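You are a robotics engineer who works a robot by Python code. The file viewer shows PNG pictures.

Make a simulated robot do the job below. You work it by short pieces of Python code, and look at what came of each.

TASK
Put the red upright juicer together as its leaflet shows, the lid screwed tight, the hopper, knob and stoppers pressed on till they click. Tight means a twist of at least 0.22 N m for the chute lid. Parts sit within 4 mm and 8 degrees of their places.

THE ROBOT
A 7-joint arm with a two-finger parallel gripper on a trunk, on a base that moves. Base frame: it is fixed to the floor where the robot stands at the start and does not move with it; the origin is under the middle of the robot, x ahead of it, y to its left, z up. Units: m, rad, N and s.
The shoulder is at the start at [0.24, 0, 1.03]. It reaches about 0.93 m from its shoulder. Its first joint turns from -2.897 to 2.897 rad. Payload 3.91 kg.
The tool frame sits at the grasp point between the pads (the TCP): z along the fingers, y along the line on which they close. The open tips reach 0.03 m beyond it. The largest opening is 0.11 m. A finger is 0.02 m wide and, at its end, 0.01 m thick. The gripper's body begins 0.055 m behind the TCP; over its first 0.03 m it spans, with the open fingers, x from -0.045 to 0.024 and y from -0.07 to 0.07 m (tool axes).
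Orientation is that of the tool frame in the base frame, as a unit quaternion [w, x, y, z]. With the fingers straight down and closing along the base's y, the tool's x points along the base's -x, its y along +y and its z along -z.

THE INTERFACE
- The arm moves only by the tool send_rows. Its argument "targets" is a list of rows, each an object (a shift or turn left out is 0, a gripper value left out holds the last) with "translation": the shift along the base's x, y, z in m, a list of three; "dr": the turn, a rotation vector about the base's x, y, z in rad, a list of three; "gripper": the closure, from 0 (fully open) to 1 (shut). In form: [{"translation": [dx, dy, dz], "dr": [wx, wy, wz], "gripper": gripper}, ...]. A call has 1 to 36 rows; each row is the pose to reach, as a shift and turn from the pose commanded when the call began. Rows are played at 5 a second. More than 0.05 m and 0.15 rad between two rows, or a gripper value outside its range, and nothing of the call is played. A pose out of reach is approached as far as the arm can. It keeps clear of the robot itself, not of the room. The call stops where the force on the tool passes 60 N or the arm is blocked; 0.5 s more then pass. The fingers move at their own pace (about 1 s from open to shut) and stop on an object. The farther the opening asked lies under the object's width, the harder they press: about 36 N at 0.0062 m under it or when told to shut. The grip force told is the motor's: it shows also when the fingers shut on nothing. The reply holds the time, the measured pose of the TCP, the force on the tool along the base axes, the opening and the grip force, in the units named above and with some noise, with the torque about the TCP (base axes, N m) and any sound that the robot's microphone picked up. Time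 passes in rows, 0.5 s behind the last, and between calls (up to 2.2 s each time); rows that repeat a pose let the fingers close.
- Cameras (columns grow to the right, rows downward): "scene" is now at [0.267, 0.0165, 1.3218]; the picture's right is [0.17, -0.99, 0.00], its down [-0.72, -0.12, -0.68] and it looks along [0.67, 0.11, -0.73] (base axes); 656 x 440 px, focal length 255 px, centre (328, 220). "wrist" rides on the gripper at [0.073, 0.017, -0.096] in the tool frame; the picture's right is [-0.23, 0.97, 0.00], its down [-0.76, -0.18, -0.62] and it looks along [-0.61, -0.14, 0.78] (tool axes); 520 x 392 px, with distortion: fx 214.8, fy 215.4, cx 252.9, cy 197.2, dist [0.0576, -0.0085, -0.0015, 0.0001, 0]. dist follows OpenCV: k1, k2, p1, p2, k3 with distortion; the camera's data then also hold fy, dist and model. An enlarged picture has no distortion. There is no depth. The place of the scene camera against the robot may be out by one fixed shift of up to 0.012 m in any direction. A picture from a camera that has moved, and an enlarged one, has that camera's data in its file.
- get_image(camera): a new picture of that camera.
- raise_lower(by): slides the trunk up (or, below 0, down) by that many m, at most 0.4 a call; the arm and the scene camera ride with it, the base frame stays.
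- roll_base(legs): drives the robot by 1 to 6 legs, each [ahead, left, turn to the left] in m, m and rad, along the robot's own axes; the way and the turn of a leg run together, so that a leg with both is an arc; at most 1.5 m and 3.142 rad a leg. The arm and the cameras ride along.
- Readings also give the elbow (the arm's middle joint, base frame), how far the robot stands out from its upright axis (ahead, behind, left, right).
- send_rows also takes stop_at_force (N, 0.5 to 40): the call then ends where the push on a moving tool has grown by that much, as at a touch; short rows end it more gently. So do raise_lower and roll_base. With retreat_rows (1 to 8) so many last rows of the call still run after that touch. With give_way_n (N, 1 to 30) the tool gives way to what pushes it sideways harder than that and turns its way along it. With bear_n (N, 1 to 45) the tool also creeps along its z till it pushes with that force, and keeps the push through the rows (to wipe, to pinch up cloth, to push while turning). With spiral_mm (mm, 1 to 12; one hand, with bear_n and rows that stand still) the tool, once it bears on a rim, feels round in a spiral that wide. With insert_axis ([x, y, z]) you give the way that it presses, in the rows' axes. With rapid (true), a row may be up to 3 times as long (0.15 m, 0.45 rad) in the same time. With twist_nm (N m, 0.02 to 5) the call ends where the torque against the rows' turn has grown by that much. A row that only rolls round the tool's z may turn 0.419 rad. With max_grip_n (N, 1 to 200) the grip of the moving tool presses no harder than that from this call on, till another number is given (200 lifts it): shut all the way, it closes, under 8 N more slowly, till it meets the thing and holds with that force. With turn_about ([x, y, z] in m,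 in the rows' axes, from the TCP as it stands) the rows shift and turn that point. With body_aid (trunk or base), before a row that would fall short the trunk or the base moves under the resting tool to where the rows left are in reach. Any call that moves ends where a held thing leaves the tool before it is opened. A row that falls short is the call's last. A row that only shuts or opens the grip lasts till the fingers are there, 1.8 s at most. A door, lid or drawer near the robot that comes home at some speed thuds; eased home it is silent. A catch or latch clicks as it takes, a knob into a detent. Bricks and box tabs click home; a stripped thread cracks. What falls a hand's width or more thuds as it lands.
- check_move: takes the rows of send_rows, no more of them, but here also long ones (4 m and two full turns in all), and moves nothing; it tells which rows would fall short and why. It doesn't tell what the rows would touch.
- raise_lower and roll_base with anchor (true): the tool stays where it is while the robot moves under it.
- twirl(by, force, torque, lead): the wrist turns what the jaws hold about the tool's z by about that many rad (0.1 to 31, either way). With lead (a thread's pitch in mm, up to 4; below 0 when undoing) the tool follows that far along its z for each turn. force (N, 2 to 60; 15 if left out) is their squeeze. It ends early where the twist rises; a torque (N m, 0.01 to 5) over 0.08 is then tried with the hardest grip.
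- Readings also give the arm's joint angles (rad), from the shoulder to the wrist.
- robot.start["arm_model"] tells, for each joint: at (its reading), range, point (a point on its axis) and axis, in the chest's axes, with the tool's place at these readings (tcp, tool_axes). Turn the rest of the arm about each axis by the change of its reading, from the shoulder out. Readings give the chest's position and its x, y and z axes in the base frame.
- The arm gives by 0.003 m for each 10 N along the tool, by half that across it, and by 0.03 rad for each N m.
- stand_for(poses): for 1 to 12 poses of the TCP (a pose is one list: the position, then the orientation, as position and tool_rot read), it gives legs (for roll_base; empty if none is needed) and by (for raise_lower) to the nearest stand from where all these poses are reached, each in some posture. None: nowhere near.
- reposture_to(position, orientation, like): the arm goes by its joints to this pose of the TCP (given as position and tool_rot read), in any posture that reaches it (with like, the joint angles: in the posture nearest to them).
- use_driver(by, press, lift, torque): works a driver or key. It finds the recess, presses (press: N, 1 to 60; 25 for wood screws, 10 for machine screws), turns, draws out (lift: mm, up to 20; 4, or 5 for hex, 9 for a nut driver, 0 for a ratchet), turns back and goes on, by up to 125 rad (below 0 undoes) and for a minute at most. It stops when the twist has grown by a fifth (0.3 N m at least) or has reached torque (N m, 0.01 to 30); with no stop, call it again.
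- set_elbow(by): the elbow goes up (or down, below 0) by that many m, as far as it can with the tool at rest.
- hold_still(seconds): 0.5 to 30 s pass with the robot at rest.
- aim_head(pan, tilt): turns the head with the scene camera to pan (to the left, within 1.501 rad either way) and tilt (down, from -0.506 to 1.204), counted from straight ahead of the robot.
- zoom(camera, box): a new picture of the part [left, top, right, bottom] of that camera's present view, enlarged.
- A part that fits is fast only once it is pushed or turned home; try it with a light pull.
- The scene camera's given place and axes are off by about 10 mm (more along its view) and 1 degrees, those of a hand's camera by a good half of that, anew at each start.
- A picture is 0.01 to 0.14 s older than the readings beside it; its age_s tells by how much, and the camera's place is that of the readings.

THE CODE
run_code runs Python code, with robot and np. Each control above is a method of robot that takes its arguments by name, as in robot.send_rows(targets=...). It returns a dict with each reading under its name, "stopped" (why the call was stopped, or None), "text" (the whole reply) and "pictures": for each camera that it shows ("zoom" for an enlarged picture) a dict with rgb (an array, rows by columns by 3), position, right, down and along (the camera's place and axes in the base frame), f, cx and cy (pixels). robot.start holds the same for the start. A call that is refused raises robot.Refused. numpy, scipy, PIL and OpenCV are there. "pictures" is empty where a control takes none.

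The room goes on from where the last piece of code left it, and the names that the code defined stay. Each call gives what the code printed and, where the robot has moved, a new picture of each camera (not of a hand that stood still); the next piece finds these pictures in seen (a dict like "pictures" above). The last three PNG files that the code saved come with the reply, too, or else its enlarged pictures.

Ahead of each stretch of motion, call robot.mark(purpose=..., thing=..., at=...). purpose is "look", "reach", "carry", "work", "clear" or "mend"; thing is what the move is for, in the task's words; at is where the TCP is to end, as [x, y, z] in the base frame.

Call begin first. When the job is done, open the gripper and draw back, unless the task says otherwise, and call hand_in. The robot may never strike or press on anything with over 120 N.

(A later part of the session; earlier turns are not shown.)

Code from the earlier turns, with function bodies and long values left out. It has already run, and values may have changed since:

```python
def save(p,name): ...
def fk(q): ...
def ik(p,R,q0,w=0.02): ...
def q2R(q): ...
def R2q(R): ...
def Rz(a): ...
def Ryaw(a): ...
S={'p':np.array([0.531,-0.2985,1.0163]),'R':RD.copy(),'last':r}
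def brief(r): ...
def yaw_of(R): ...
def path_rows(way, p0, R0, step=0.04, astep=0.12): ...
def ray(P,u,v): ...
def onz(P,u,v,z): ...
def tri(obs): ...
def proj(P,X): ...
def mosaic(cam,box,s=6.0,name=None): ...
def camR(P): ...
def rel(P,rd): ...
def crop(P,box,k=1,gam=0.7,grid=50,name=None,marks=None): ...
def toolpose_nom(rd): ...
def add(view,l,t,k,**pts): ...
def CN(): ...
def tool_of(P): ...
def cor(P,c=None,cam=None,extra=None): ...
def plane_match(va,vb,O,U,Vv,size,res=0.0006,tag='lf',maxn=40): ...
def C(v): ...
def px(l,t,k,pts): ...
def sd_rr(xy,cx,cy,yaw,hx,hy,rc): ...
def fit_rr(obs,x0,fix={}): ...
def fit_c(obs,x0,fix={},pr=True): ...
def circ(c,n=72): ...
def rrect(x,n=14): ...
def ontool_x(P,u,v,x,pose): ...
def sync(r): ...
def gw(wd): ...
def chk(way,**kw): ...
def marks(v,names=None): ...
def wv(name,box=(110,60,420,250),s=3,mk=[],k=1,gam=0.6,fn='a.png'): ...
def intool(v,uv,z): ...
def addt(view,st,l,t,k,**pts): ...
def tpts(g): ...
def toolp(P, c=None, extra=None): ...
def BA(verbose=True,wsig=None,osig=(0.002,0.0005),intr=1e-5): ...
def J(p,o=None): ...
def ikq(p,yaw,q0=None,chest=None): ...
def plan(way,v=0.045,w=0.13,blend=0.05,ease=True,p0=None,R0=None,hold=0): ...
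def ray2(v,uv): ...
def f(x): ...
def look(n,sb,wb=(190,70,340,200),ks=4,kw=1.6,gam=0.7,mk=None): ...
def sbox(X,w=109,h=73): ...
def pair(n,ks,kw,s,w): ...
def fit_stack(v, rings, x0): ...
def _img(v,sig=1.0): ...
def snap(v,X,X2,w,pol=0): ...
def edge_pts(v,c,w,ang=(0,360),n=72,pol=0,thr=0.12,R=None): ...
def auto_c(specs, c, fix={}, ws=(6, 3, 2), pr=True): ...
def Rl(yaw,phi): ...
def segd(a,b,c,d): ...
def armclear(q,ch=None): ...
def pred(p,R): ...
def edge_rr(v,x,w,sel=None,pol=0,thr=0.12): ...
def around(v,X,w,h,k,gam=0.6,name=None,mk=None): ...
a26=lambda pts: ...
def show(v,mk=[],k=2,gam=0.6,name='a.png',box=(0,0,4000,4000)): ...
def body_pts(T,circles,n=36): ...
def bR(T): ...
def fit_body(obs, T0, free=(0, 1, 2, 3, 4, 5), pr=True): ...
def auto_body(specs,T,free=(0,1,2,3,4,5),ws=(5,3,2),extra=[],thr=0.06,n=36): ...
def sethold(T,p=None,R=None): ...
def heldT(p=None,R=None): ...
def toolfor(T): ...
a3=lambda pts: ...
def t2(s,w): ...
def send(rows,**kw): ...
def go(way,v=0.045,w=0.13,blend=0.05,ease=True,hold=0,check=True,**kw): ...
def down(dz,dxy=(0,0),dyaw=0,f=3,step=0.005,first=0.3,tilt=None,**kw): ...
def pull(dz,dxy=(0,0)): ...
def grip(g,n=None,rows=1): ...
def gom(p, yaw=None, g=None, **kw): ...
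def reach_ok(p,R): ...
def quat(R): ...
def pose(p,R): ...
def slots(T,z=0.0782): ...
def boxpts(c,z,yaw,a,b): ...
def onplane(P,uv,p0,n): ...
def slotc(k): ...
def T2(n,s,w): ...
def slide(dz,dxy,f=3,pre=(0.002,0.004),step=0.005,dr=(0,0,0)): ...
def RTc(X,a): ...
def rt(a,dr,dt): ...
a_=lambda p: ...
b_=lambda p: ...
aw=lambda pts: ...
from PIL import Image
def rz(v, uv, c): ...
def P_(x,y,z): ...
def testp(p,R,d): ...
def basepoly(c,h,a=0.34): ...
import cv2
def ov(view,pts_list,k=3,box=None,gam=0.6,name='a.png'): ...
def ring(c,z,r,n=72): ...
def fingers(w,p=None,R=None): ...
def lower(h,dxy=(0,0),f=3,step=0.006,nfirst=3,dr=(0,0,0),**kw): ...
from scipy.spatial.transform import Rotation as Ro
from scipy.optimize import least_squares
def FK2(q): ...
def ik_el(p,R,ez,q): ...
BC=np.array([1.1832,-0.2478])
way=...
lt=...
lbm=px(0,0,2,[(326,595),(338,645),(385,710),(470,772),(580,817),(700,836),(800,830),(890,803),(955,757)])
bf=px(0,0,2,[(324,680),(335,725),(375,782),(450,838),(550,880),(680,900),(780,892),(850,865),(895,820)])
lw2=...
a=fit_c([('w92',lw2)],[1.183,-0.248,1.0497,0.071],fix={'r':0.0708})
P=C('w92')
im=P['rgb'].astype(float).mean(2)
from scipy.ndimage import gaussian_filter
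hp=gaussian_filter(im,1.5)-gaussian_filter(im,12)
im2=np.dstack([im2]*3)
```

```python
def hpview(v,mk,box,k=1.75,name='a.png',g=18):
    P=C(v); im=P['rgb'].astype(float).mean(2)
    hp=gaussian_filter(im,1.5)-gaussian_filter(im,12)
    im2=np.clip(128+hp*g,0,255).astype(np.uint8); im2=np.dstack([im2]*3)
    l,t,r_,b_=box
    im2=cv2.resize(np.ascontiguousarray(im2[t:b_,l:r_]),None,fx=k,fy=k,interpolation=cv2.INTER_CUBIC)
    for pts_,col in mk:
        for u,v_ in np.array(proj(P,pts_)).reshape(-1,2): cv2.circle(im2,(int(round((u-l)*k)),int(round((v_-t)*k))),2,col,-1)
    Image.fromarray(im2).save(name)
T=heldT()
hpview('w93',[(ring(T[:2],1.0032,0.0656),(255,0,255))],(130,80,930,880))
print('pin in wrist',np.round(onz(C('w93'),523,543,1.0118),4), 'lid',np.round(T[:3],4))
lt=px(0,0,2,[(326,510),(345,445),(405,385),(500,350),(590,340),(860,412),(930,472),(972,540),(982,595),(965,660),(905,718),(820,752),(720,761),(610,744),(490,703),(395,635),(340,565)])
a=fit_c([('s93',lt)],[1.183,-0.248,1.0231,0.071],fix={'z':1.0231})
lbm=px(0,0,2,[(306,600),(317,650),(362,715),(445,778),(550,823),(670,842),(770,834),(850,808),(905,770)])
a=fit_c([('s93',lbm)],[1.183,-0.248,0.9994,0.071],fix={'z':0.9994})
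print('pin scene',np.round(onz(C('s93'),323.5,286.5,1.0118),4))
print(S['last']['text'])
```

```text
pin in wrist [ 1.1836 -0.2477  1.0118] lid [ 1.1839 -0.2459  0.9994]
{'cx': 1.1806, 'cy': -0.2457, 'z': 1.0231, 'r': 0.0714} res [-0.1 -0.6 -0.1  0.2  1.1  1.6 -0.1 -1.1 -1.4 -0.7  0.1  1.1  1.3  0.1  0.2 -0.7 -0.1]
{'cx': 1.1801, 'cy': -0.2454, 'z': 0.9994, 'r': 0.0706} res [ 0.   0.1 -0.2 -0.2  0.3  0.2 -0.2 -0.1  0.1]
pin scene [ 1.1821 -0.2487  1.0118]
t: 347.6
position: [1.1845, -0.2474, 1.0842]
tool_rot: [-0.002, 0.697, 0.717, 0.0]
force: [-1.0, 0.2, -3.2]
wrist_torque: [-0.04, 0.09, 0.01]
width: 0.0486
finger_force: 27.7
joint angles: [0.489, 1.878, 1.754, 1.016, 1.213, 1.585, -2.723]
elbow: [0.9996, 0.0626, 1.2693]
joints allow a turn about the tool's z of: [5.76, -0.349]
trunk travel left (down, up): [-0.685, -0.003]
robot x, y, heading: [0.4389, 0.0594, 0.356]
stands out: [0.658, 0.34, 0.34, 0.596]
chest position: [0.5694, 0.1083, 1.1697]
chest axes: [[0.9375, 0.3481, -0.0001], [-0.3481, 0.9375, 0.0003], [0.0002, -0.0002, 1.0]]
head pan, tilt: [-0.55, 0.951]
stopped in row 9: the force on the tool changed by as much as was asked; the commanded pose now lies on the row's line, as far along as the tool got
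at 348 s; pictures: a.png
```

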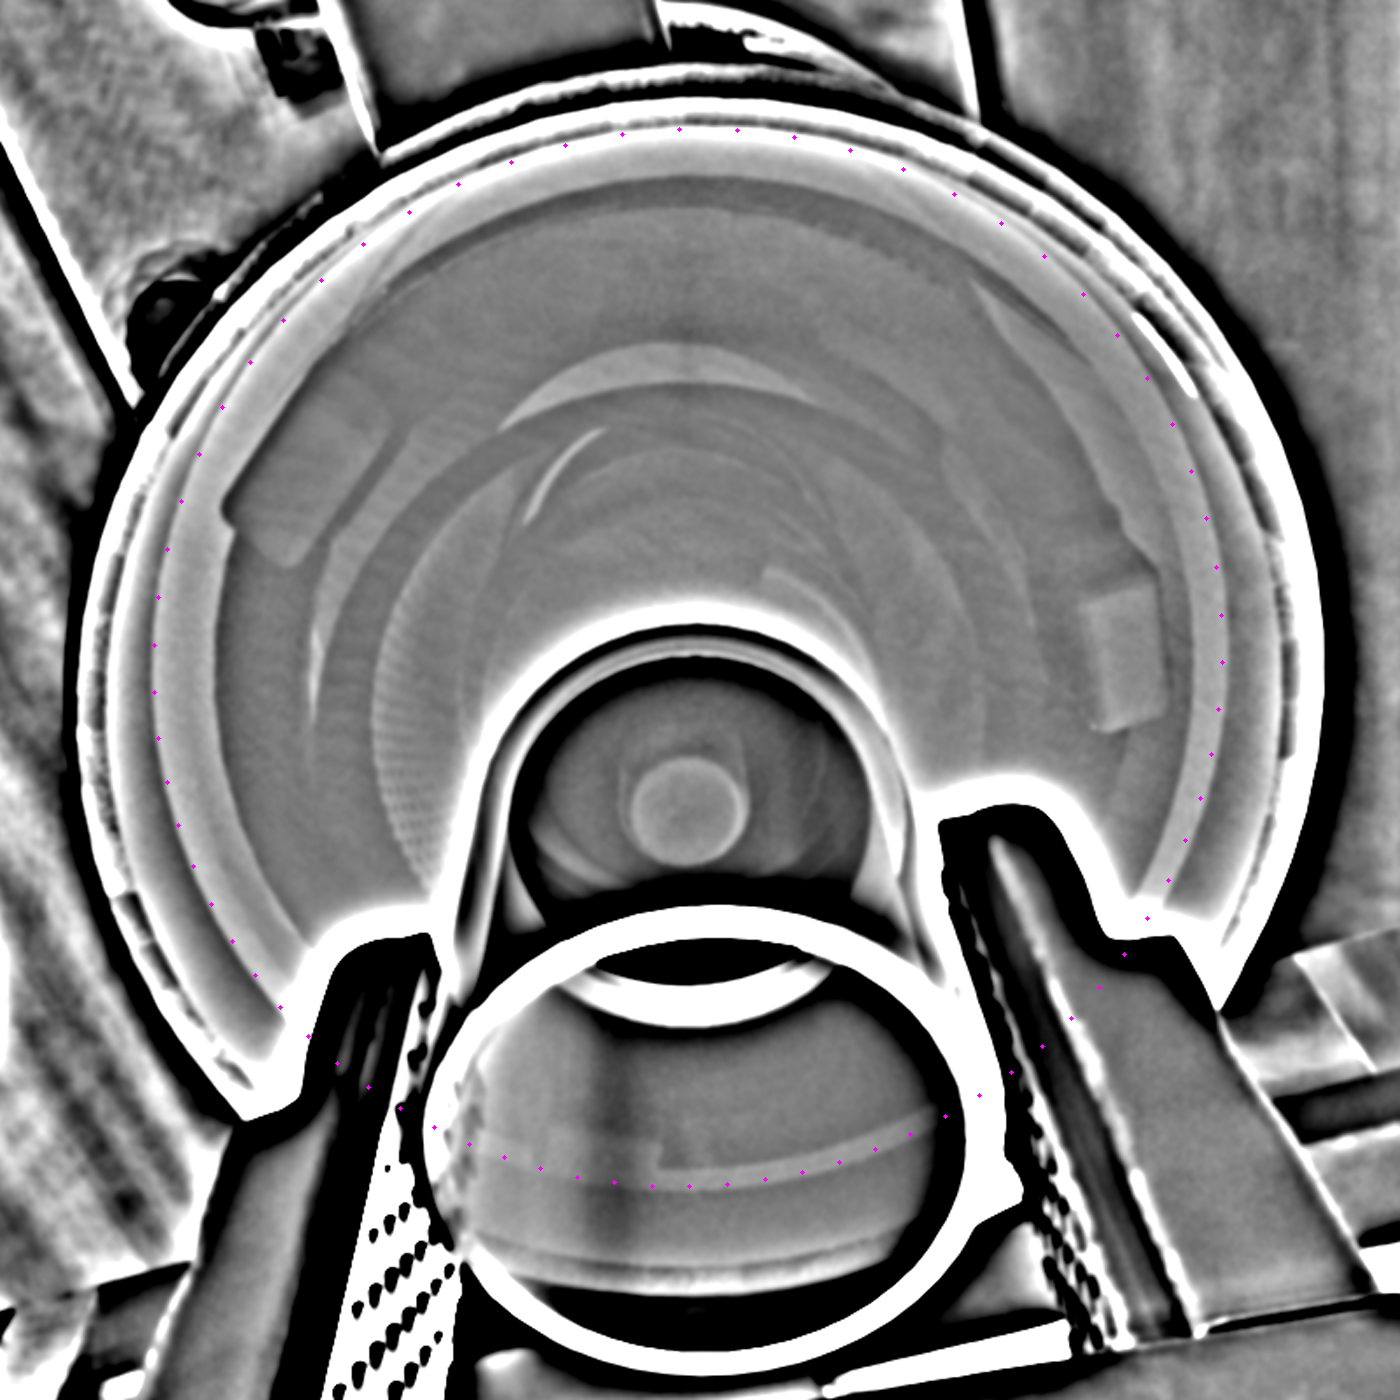

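```python
th=[0.08,0.24]+list(0.24+0.25*np.arange(1,22))+[5.6]
rows=[{'dr':[0,0,float(-t)]} for t in th]
print(len(rows),robot.check_move(targets=rows)['text'])
robot.mark(purpose='work',thing='chute lid',at=[1.184,-0.247,1.08])
r=send(rows,bear_n=4,twist_nm=0.12,max_grip_n=18)
print(r['text'])
print(heldT())
mosaic('scene',sbox((1.183,-0.248,1.02),h=90),s=6,name='s94')
_=show('s94',k=2,name='b.png')
```

```text
24 every row is in reach
t 351.2 TCP [ 1.1838 -0.2471  1.0811] yaw 1.521 z [-0.0009  0.0022] F [-0.3, 2.7, -1.0] T [-0.01, 0.04, -0.26] w 0.0487 ff 18.8 stop: stopped in row 16: the torque grew by the amount asked; the commanded pose is now the measured one
  q [0.476, 1.777, 1.581, 1.025, 1.389, 1.67, 0.471] elb [1.007, 0.0664, 1.2427] chest [0.5692, 0.1087, 1.1698]
  >> joints allow a turn about the tool's z of: [2.443, -3.491]
  >> stopped in row 16: the torque grew by the amount asked; the commanded pose is now the measured one
t: 351.2
position: [1.1829, -0.2461, 1.0804]
tool_rot: [0.001, -0.689, 0.725, 0.001]
force: [-0.3, 2.7, -1.0]
wrist_torque: [-0.01, 0.04, -0.26]
width: 0.0487
finger_force: 18.8
joint angles: [0.476, 1.777, 1.581, 1.025, 1.389, 1.67, 0.471]
elbow: [1.007, 0.0664, 1.2427]
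joints allow a turn about the tool's z of: [2.443, -3.491]
trunk travel left (down, up): [-0.685, -0.003]
robot x, y, heading: [0.4389, 0.0595, 0.356]
stands out: [0.655, 0.34, 0.34, 0.634]
chest position: [0.5692, 0.1087, 1.1698]
chest axes: [[0.9373, 0.3484, -0.0001], [-0.3484, 0.9373, -0.0001], [0.0, 0.0002, 1.0]]
head pan, tilt: [-0.55, 0.951]
stopped in row 16: the torque grew by the amount asked; the commanded pose is now the measured one
[ 1.1838 -0.2464  0.9956  0.0074  0.0008 -0.674 ]
at 352 s; pictures: scene, wrist, b.png
```

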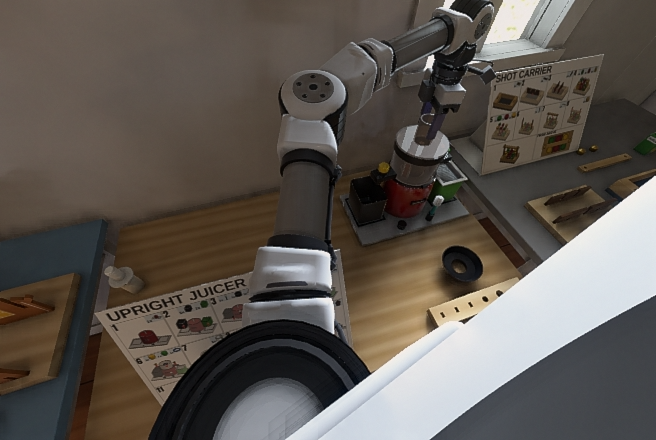

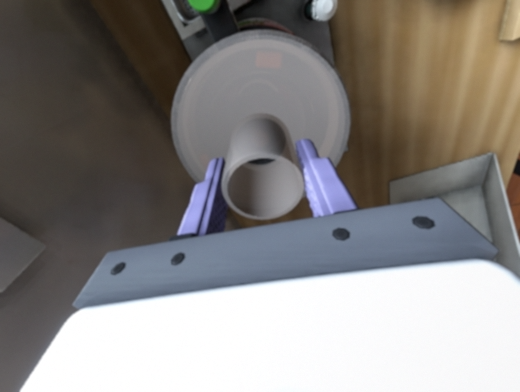

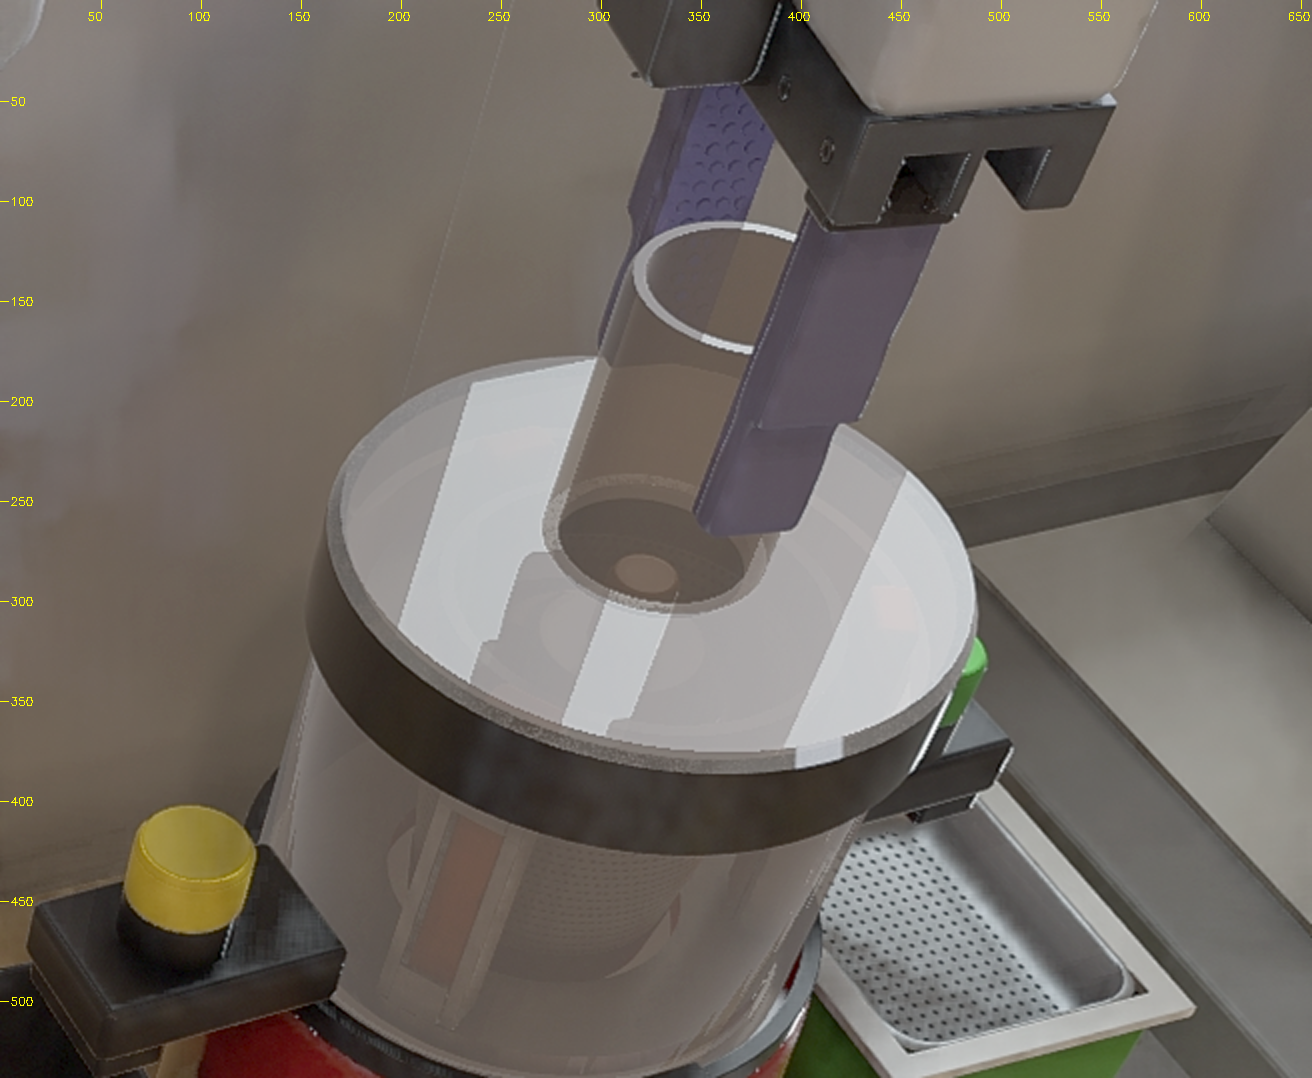

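```python
from scipy.ndimage import map_coordinates
def edge_fit(v,c,z,r,angs,pol=0,w=4):
    P=C(v); im=gaussian_filter(P['rgb'].astype(float).mean(2),0.8); out=[]
    for a in np.radians(angs):
        X=lambda a_,r_=r: np.array([c[0]+r_*np.cos(a_),c[1]+r_*np.sin(a_),z])
        u0=np.array(proj(P,X(a))).ravel(); t=np.array(proj(P,X(a+0.01))).ravel()-u0; t/=np.linalg.norm(t); n=np.array([t[1],-t[0]])
        s=np.linspace(-w,w,int(w*10)+1); pts_=u0[None]+s[:,None]*n
        val=map_coordinates(im,[pts_[:,1],pts_[:,0]],order=1); g=np.abs(np.gradient(val)); i=g.argmax()
        if 0<i<len(s)-1 and g[i]>0.6: out.append(pts_[i])
    return np.array(out)
def fit_tilt(v,pts_,c,z,r,free_z=False):
    P=C(v)
    def model(x):
        a=np.linspace(0,2*np.pi,720); R=Ro.from_rotvec([x[2],x[3],0]).as_matrix()
        return np.array(proj(P,np.array([x[0],x[1],z])+ (R@np.c_[r*np.cos(a),r*np.sin(a),0*a].T).T)).reshape(-1,2)
    def f(x):
        m=model(x); res=[]
        for p in pts_:
            i=np.argmin(((m-p)**2).sum(1)); t=m[(i+1)%719]-m[i-1]; t/=np.linalg.norm(t); res.append((p-m[i])@np.array([t[1],-t[0]]))
        return np.array(res)
    s=least_squares(f,[c[0],c[1],0,0],x_scale=[1e-3,1e-3,1e-2,1e-2],loss='soft_l1',f_scale=0.4,diff_step=None)
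    print(v,np.round(s.x,4),'rms',np.round(np.sqrt((s.fun**2).mean()),2),len(pts_)); return s.x
for v,c_,z_ in (('s92',(1.1826,-0.2482),1.0497),('s93',(1.1806,-0.2457),1.0231),('s94',(1.1806,-0.2457),1.0200)):
    e=edge_fit(v,c_,z_,0.0714,[a for a in range(0,360,6) if not (a>295 or a<5)],w=3.5)
    fit_tilt(v,e,c_,z_,0.0714)
ov('s94',[(ring((1.1806,-0.2457),1.0200,0.0714),(255,0,255)),(ring((1.1801,-0.2454),0.9963,0.0706),(0,255,0))],k=3,box=(120,140,520,480))
_=show('s1',k=12,name='b.png',box=(795,630,895,740))
```

```text
s92 [ 1.1821 -0.2481 -0.0074 -0.0099] rms 1.01 49
s93 [ 1.1799 -0.2454 -0.0043 -0.0016] rms 1.11 46
s94 [ 1.1792 -0.2451  0.0012 -0.0047] rms 1.01 40
at 352 s; pictures: a.png, b.png
```

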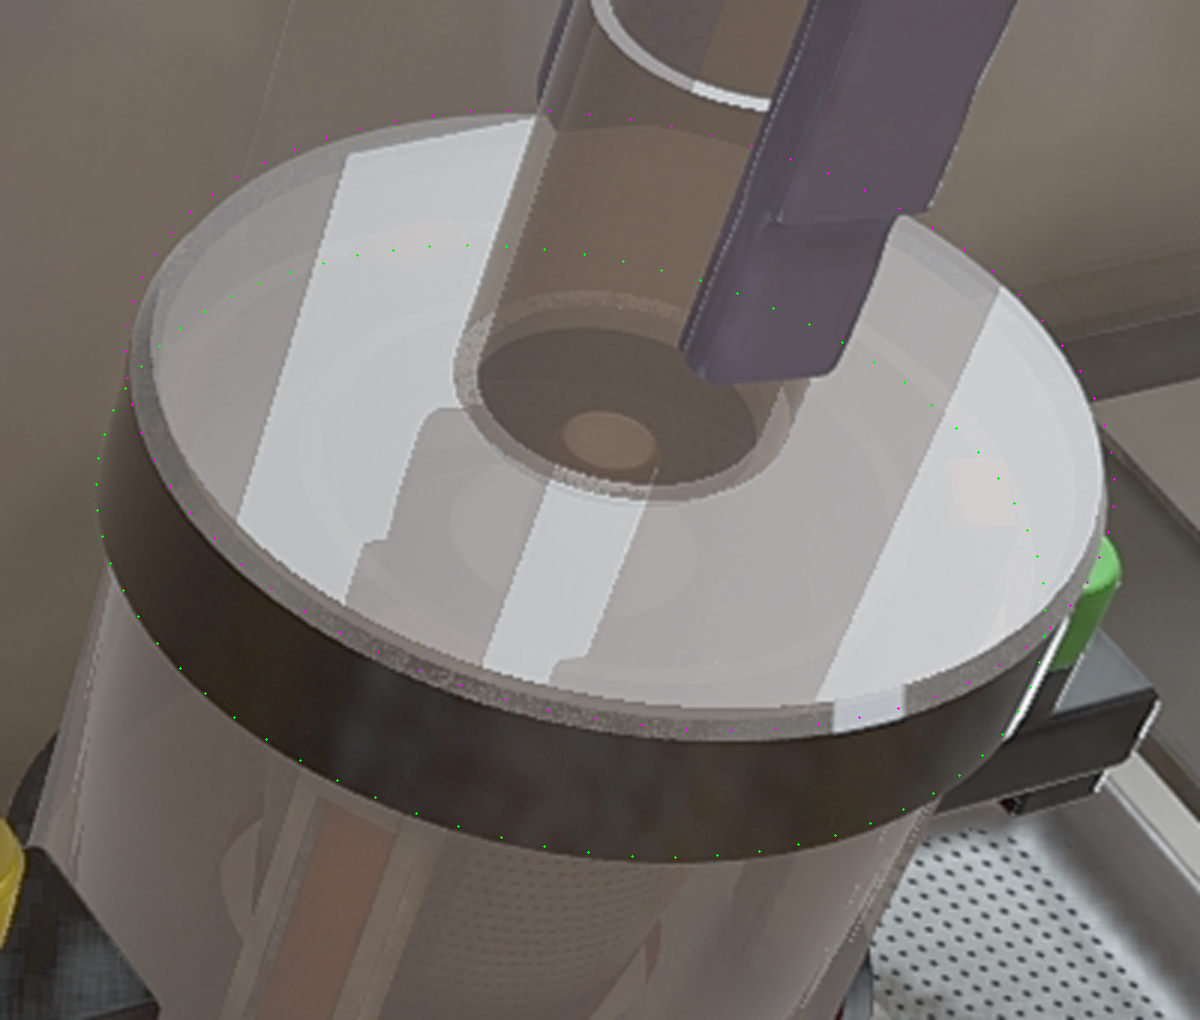

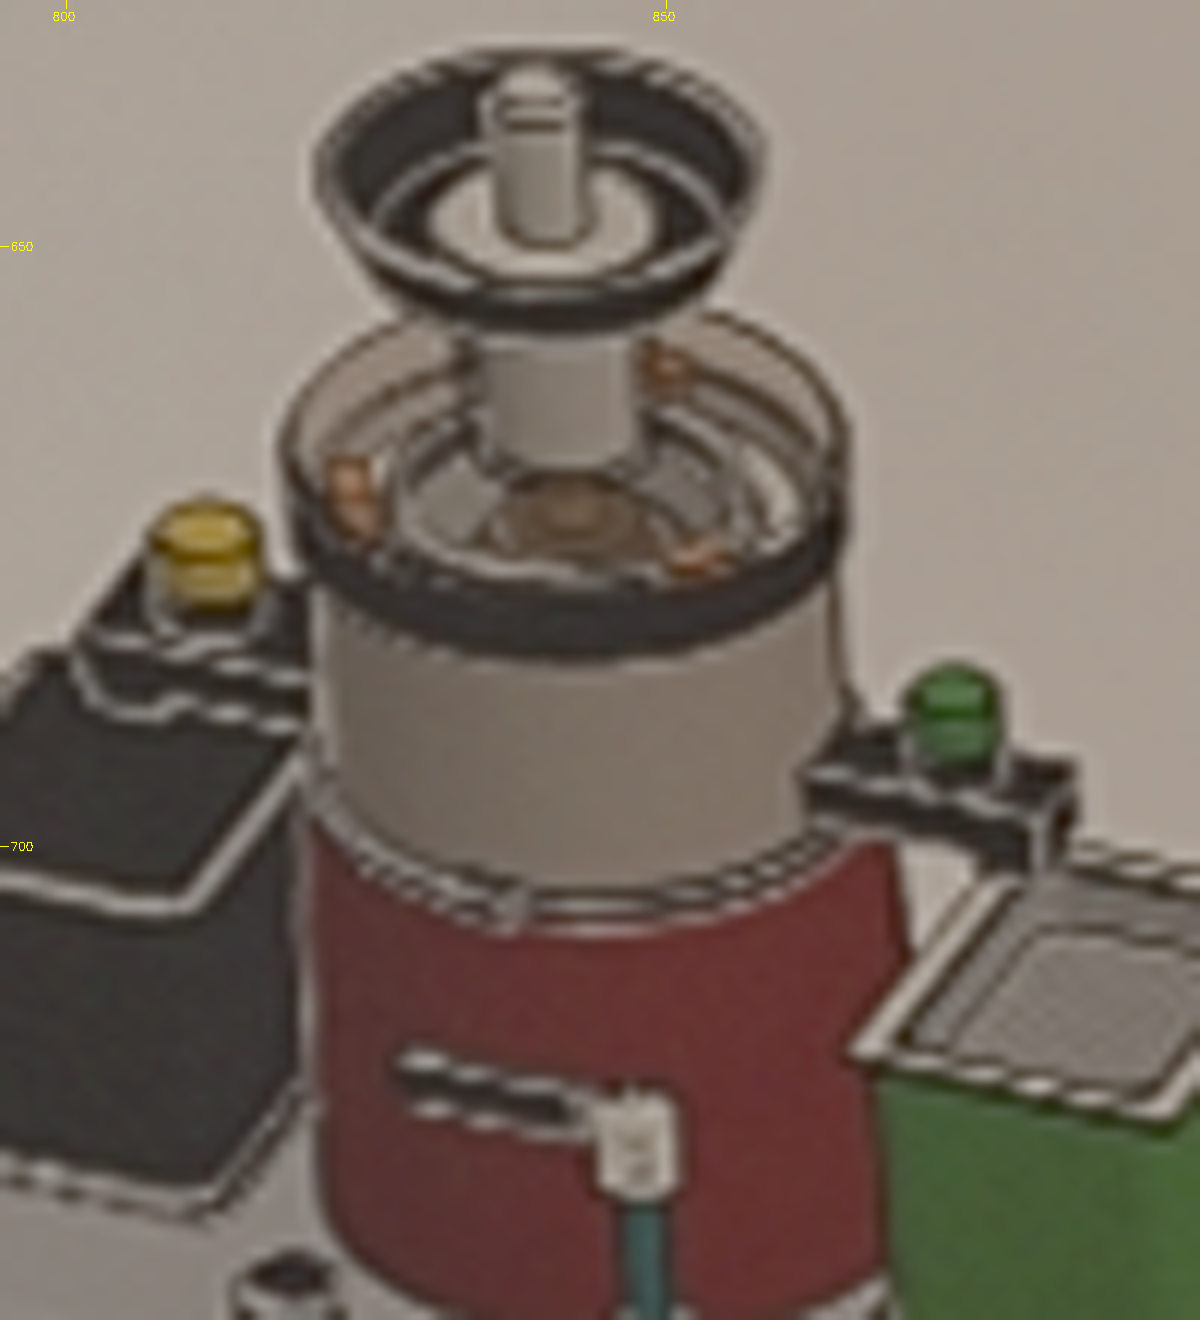

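```python
rows=[{'translation':[0,0.0004,0],'dr':[0,0,float(-t)]} for t in np.arange(1,9)*0.02]
r=send(rows,twist_nm=0.62)
print(r['wrist_torque'],r['force'],[k for k in r if 'sound' in k.lower()], r['text'].split('\n')[-1])
```

```text
t 353.7 TCP [ 1.1837 -0.2471  1.0814] yaw 1.383 z [0.0044 0.0031] F [0.6, 0.1, -6.0] T [0.04, -0.1, 0.31] w 0.0487 ff 18.4 stop: None
  q [0.475, 1.777, 1.576, 1.028, 1.396, 1.672, 0.604] elb [1.0062, 0.0653, 1.2444] chest [0.5697, 0.1083, 1.1699]
  >> joints allow a turn about the tool's z of: [2.269, -3.665]
  meas-cmd mm [-0.  -0.4  0.3] [ 0.0007 -0.005   0.0221]
[0.04, -0.1, 0.31] [0.6, 0.1, -6.0] [] head pan, tilt: [-0.55, 0.951]
at 354 s; pictures: scene, wrist
```

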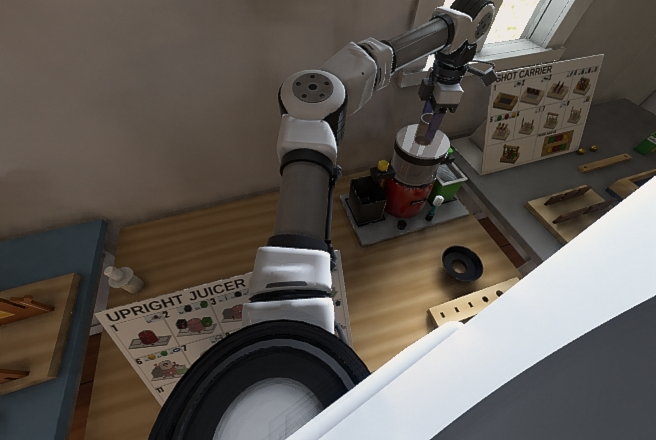

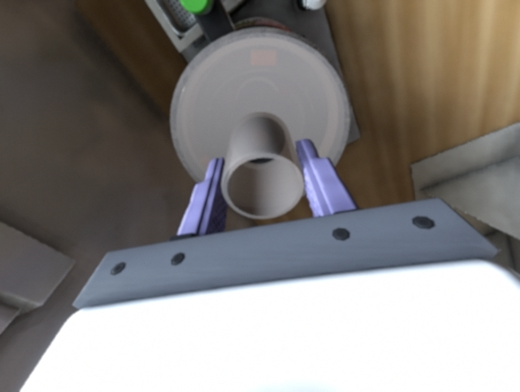

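```python
mosaic('scene',sbox((1.183,-0.248,0.98),h=110),s=6,name='s95')
_=show('s95',k=2,name='b.png')
for v in ('s94','s95'):
    e=edge_fit(v,(1.1801,-0.2454),0.9963,0.0706,list(range(100,200,4)),w=4)
    a=fit_c([(v,e)],[1.1801,-0.2454,0.9963,0.0706],fix={'cx':1.1801,'cy':-0.2454,'r':0.0706})
```

```text
{'cx': 1.1801, 'cy': -0.2454, 'z': 0.9955, 'r': 0.0706} res [-0.2 -0.3 -0.4 -0.3 -0.2 -0.3 -0.3 -0.3 -0.3 -0.2 -0.1 -0.1  0.1 -0.1  0.2  0.2  0.1  0.5  0.6  0.1  0.3  0.4  0.3  0.5  0.5]
{'cx': 1.1801, 'cy': -0.2454, 'z': 0.9968, 'r': 0.0706} res [-0.8 -0.6 -0.6 -0.5 -0.4 -0.5 -0.3 -0.4 -0.3 -0.1 -0.  -0.   0.1 -0.   0.2  0.2  0.2  0.2  0.6  0.3  0.4  0.6  0.4  0.5  0.7]
at 354 s; pictures: b.png
```

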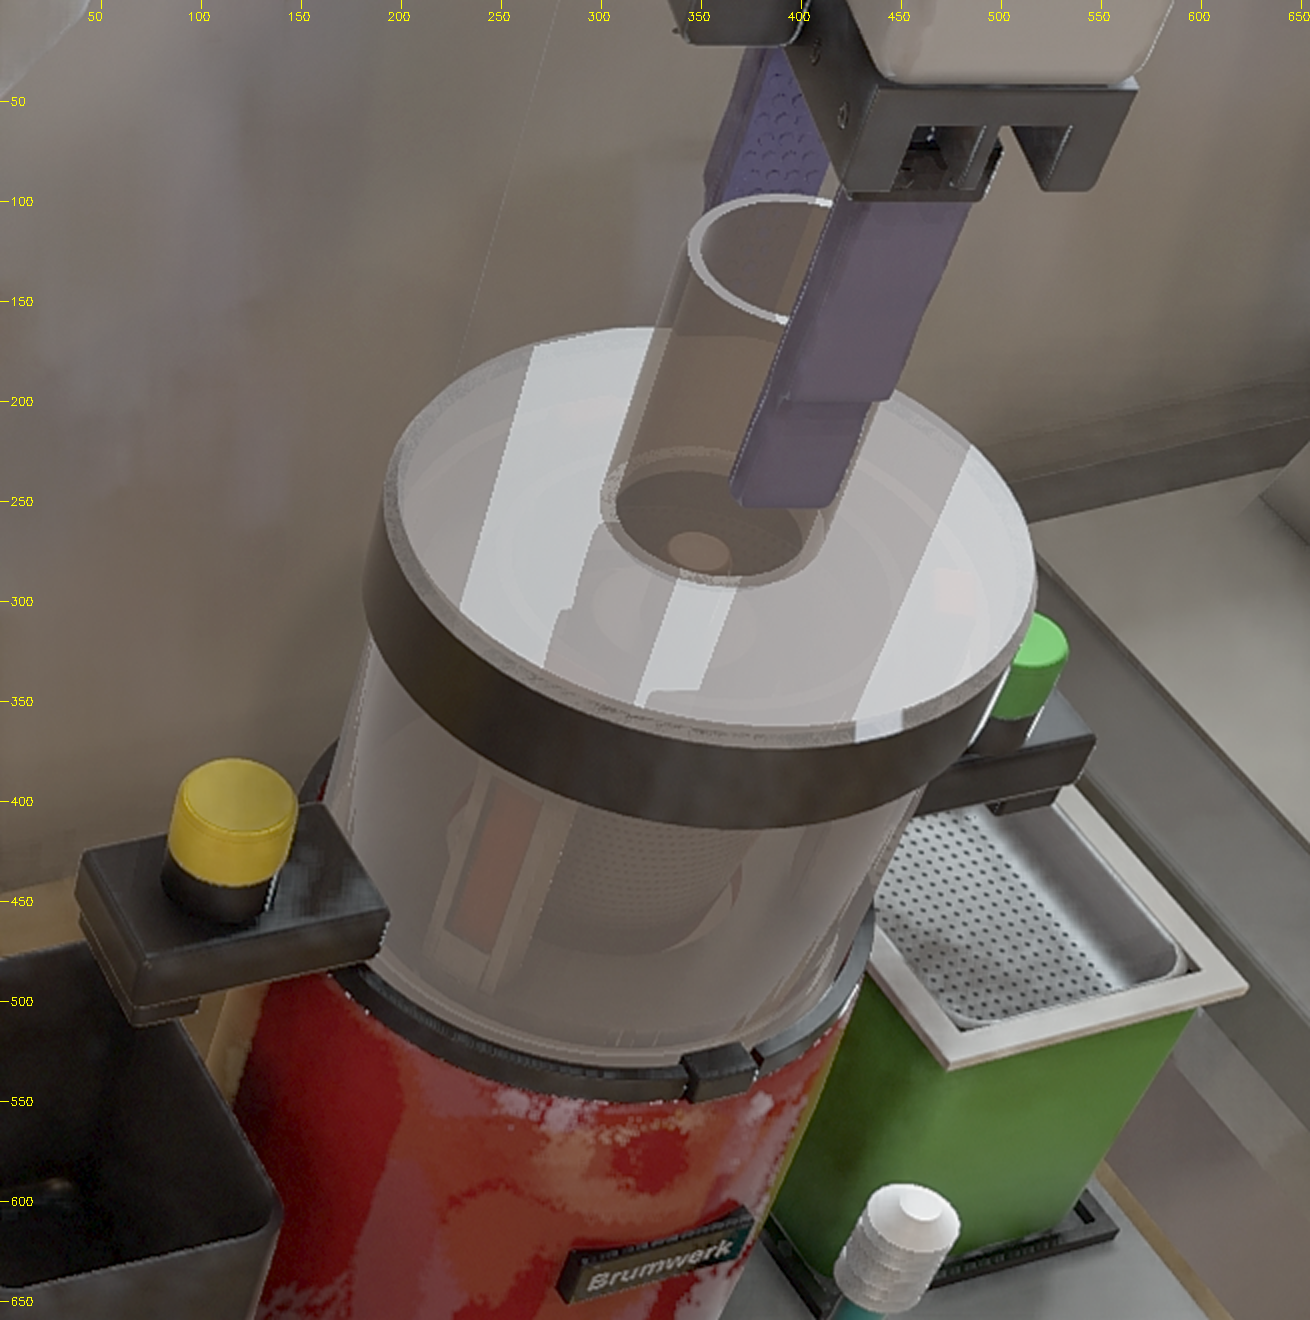

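```python
rows=[{'translation':[0,0,-0.0009*i],'dr':[0,0,-0.006*i]} for i in (1,2,3)]+[{'translation':[0,0,-0.0027],'dr':[0,0,-0.018]}]*2
r=send(rows)
mosaic('scene',sbox((1.183,-0.248,0.98),h=110),s=6,name='s96')
for v in ('s96',):
    e=edge_fit(v,(1.1801,-0.2454),0.9963,0.0706,list(range(100,200,4)),w=4)
    a=fit_c([(v,e)],[1.1801,-0.2454,0.9963,0.0706],fix={'cx':1.1801,'cy':-0.2454,'r':0.0706})
_=show('s96',k=2,name='b.png')
```

```text
t 354.7 TCP [ 1.1837 -0.2465  1.0799] yaw 1.370 z [0.0025 0.003 ] F [0.8, 0.7, -2.7] T [0.01, 0.02, 0.36] w 0.0486 ff 18.2 stop: None
  q [0.476, 1.775, 1.576, 1.025, 1.396, 1.674, 0.62] elb [1.0063, 0.065, 1.2446] chest [0.5694, 0.1083, 1.1699]
  >> mean force: [0.28, 0.1, -3.84]
  >> joints allow a turn about the tool's z of: [2.269, -3.665]
  meas-cmd mm [-0.1  0.2  1.4] [ 0.0006 -0.0031  0.0277]
{'cx': 1.1801, 'cy': -0.2454, 'z': 0.9963, 'r': 0.0706} res [-1.  -0.8 -0.8 -0.7 -0.6 -0.5 -0.3 -0.5 -0.3 -0.1 -0.1 -0.  -0.  -0.   0.1  0.5  0.4  0.7  0.6  0.6  0.5  0.6  0.7  0.6  0.7]
at 355 s; pictures: scene, wrist, b.png
```

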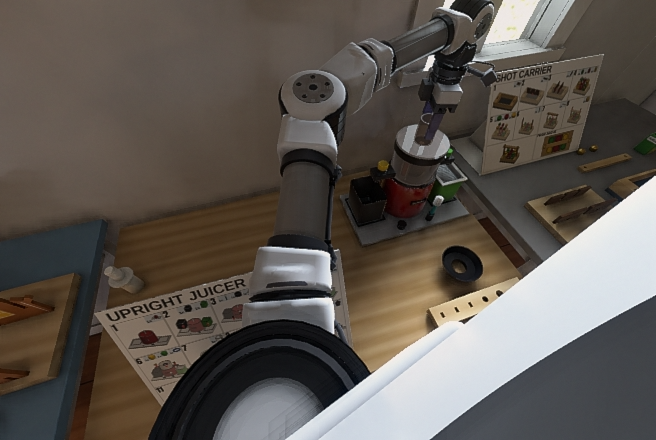

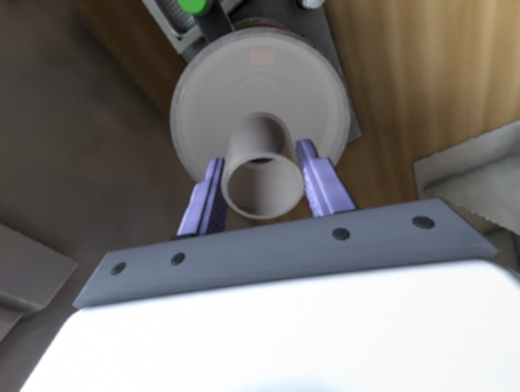

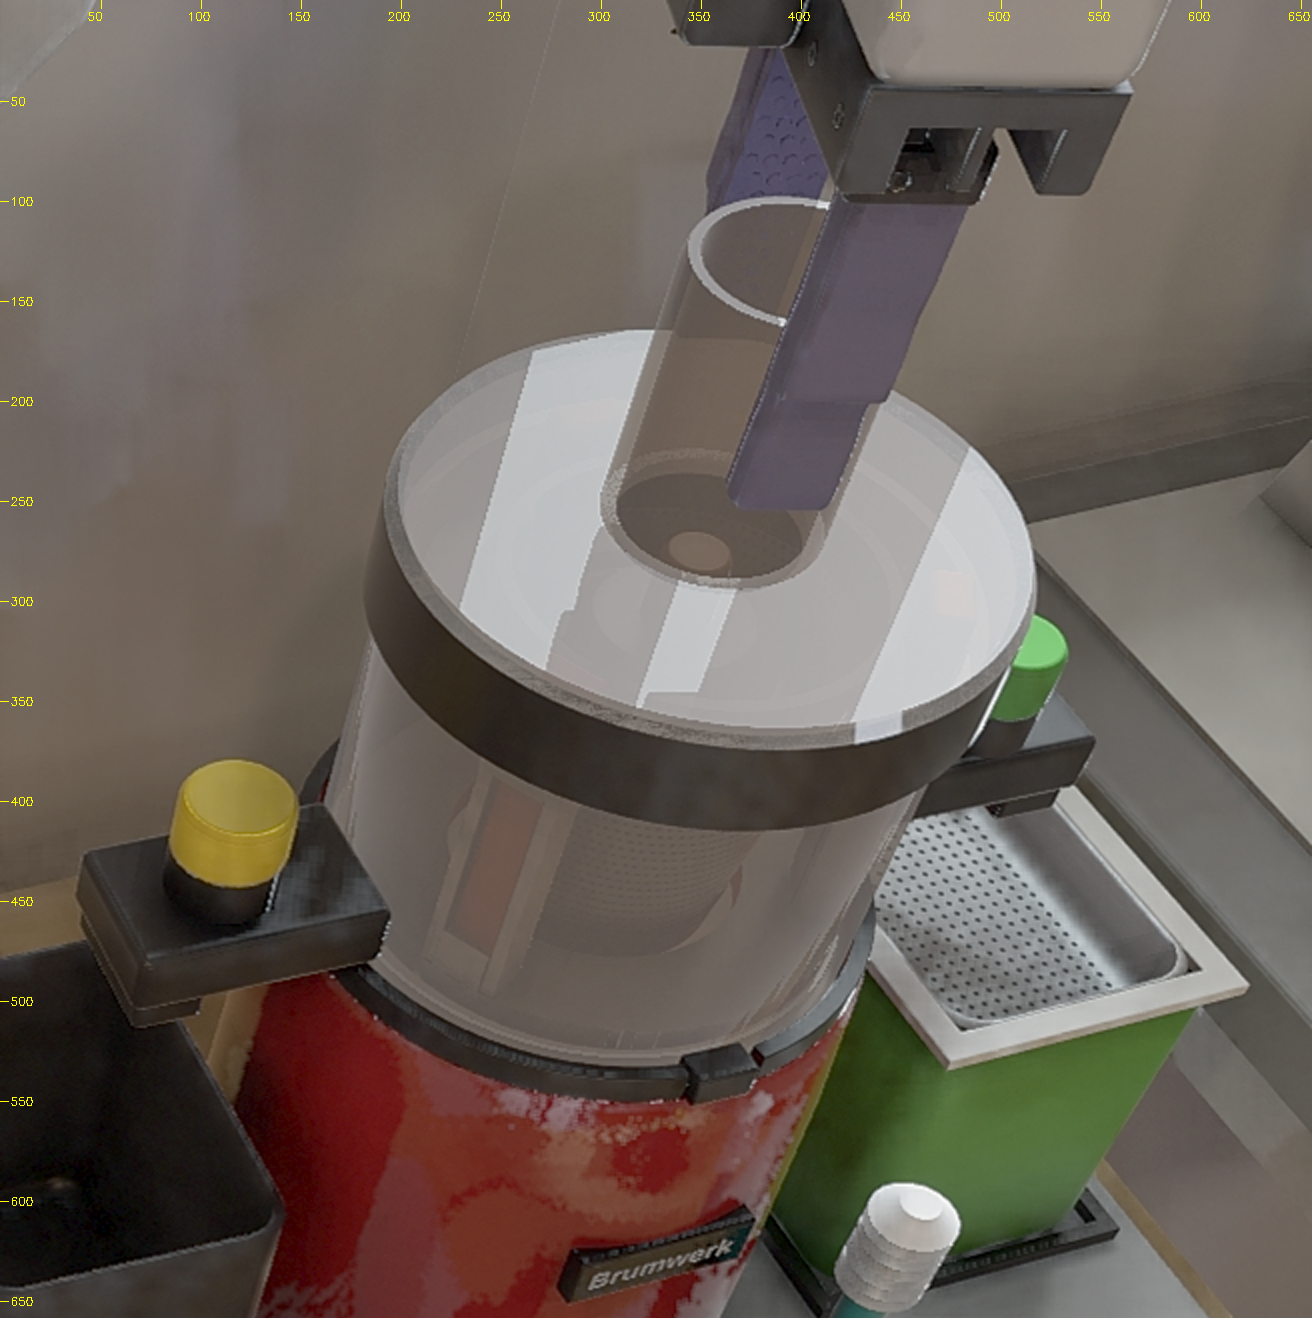

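```python
HP=np.array([0.9123,-0.3244])
print(pred(np.array([HP[0],HP[1],0.803]),Ryaw(1.5)))
robot.mark(purpose='clear',thing='chute lid',at=[1.18,-0.247,1.135])
g=gw(0.07)
r=send([{'gripper':g},{'translation':[0,0,0.012],'gripper':g},{'translation':[0,0,0.035],'gripper':g},{'translation':[-0.003,0,0.055],'gripper':g}])
wv('w97',box=(130,0,390,240),s=4,fn='a.png')
S['cmd']=None
robot.mark(purpose='reach',thing='hopper',at=[HP[0],HP[1],0.803])
way=[((1.02,-0.295,1.11),1.45,gw(0.04)),((HP[0],HP[1],0.93),1.5,gw(0.01)),((HP[0],HP[1],0.85),1.5,gw(0.01))]
r=go(way,v=0.045,blend=[0.08,0.05])
print(armclear(S['last']['joint angles']))
wv('w98',box=(130,20,390,220),s=4,fn='b.png')
mosaic('scene',sbox((1.183,-0.248,1.01),h=110),s=6,name='s98j')
_=show('s98j',k=2,name='c.png')
```

```text
(array([ 0.63,  1.43,  1.85,  1.59,  1.72,  1.3 , -0.27]), {'elbow': array([0.995, 0.013, 1.109]), 'upper': np.float64(0.111), 'fore': np.float64(0.153), 'elb': np.float64(0.13), 'wrist': np.float64(0.366)})
t 356.6 TCP [ 1.1813 -0.2479  1.1359] yaw 1.350 z [ 0.0011 -0.005 ] F [-0.8, 0.2, 0.4] T [-0.01, -0.01, 0.0] w 0.0698 ff 0.1 stop: None
  q [0.501, 1.845, 1.539, 0.96, 1.36, 1.747, 0.661] elb [0.9991, 0.0575, 1.269] chest [0.5692, 0.1084, 1.1699]
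  >> joints allow a turn about the tool's z of: [2.269, -3.665]
  meas-cmd mm [ 0.5 -1.3  2.5] [-0.0073 -0.0016  0.0071]
Traceback (most recent call last):
  File "code208", line 10, in <module>
    r=go(way,v=0.045,blend=[0.08,0.05])
  File "code108", line 14, in go
    c=robot.check_move(targets=rows)['text']
      ~~~~~~~~~~~~~~~~^^^^^^^^^^^^^^
Refused: the rows must be a list of 1 to 36 entries
at 357 s; pictures: scene, wrist, a.png
```

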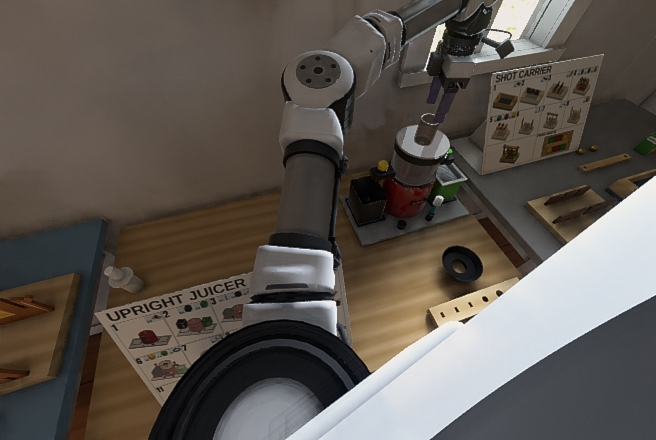

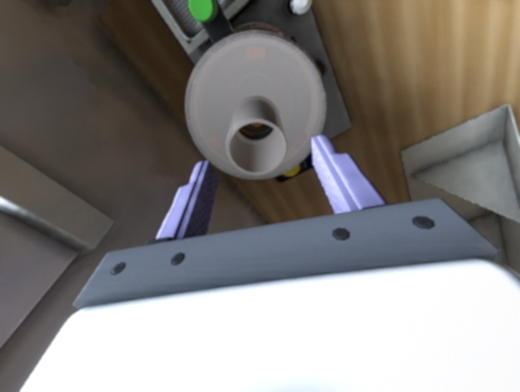

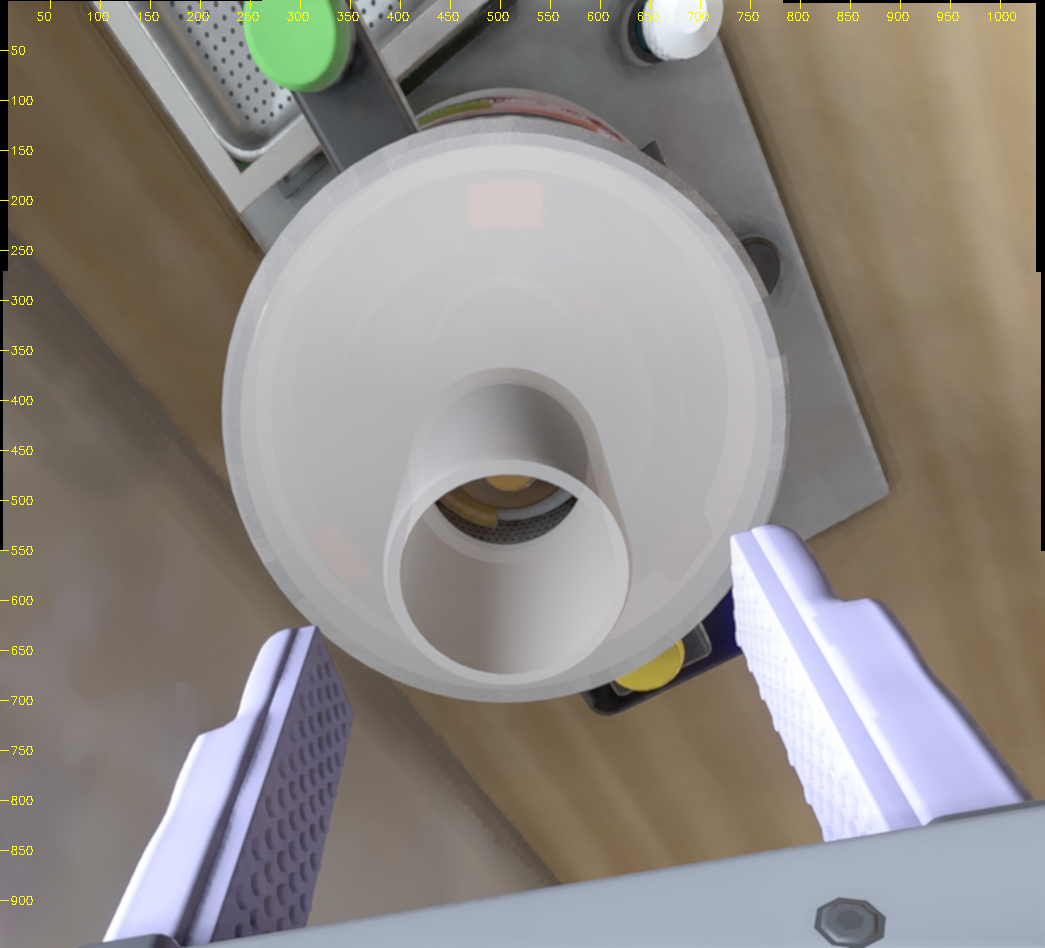

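```python
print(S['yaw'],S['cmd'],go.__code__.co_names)
cw7=[(384,570),(400,515),(445,475),(510,459),(575,477),(618,520),(632,572),(615,632),(570,673),(510,688),(445,672),(398,628)]
ct=fit_c([('w97',cw7)],[1.183,-0.248,1.085,0.0235],fix={'r':0.0235})
lw7=[(222,410),(240,305),(300,210),(395,150),(510,131),(620,152),(715,220),(768,310),(785,410),(772,505),(700,615),(610,680),(510,702),(400,682),(310,615),(243,515)]
lt7=fit_c([('w97',lw7)],[1.183,-0.248,1.02,0.0708],fix={'r':0.0708})
mosaic('scene',sbox((1.183,-0.248,1.01),h=110),s=6,name='s97')
_=show('s97',k=2,name='c.png')
```

```text
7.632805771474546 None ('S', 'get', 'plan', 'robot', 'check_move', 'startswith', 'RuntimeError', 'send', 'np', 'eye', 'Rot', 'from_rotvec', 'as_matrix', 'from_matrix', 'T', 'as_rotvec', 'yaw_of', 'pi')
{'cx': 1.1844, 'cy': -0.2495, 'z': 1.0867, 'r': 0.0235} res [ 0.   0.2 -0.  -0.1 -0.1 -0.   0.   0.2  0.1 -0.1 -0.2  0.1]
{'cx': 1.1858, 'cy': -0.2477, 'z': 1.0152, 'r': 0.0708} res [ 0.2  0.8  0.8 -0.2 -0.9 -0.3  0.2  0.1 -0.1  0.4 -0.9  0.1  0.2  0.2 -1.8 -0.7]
at 357 s; pictures: c.png
```

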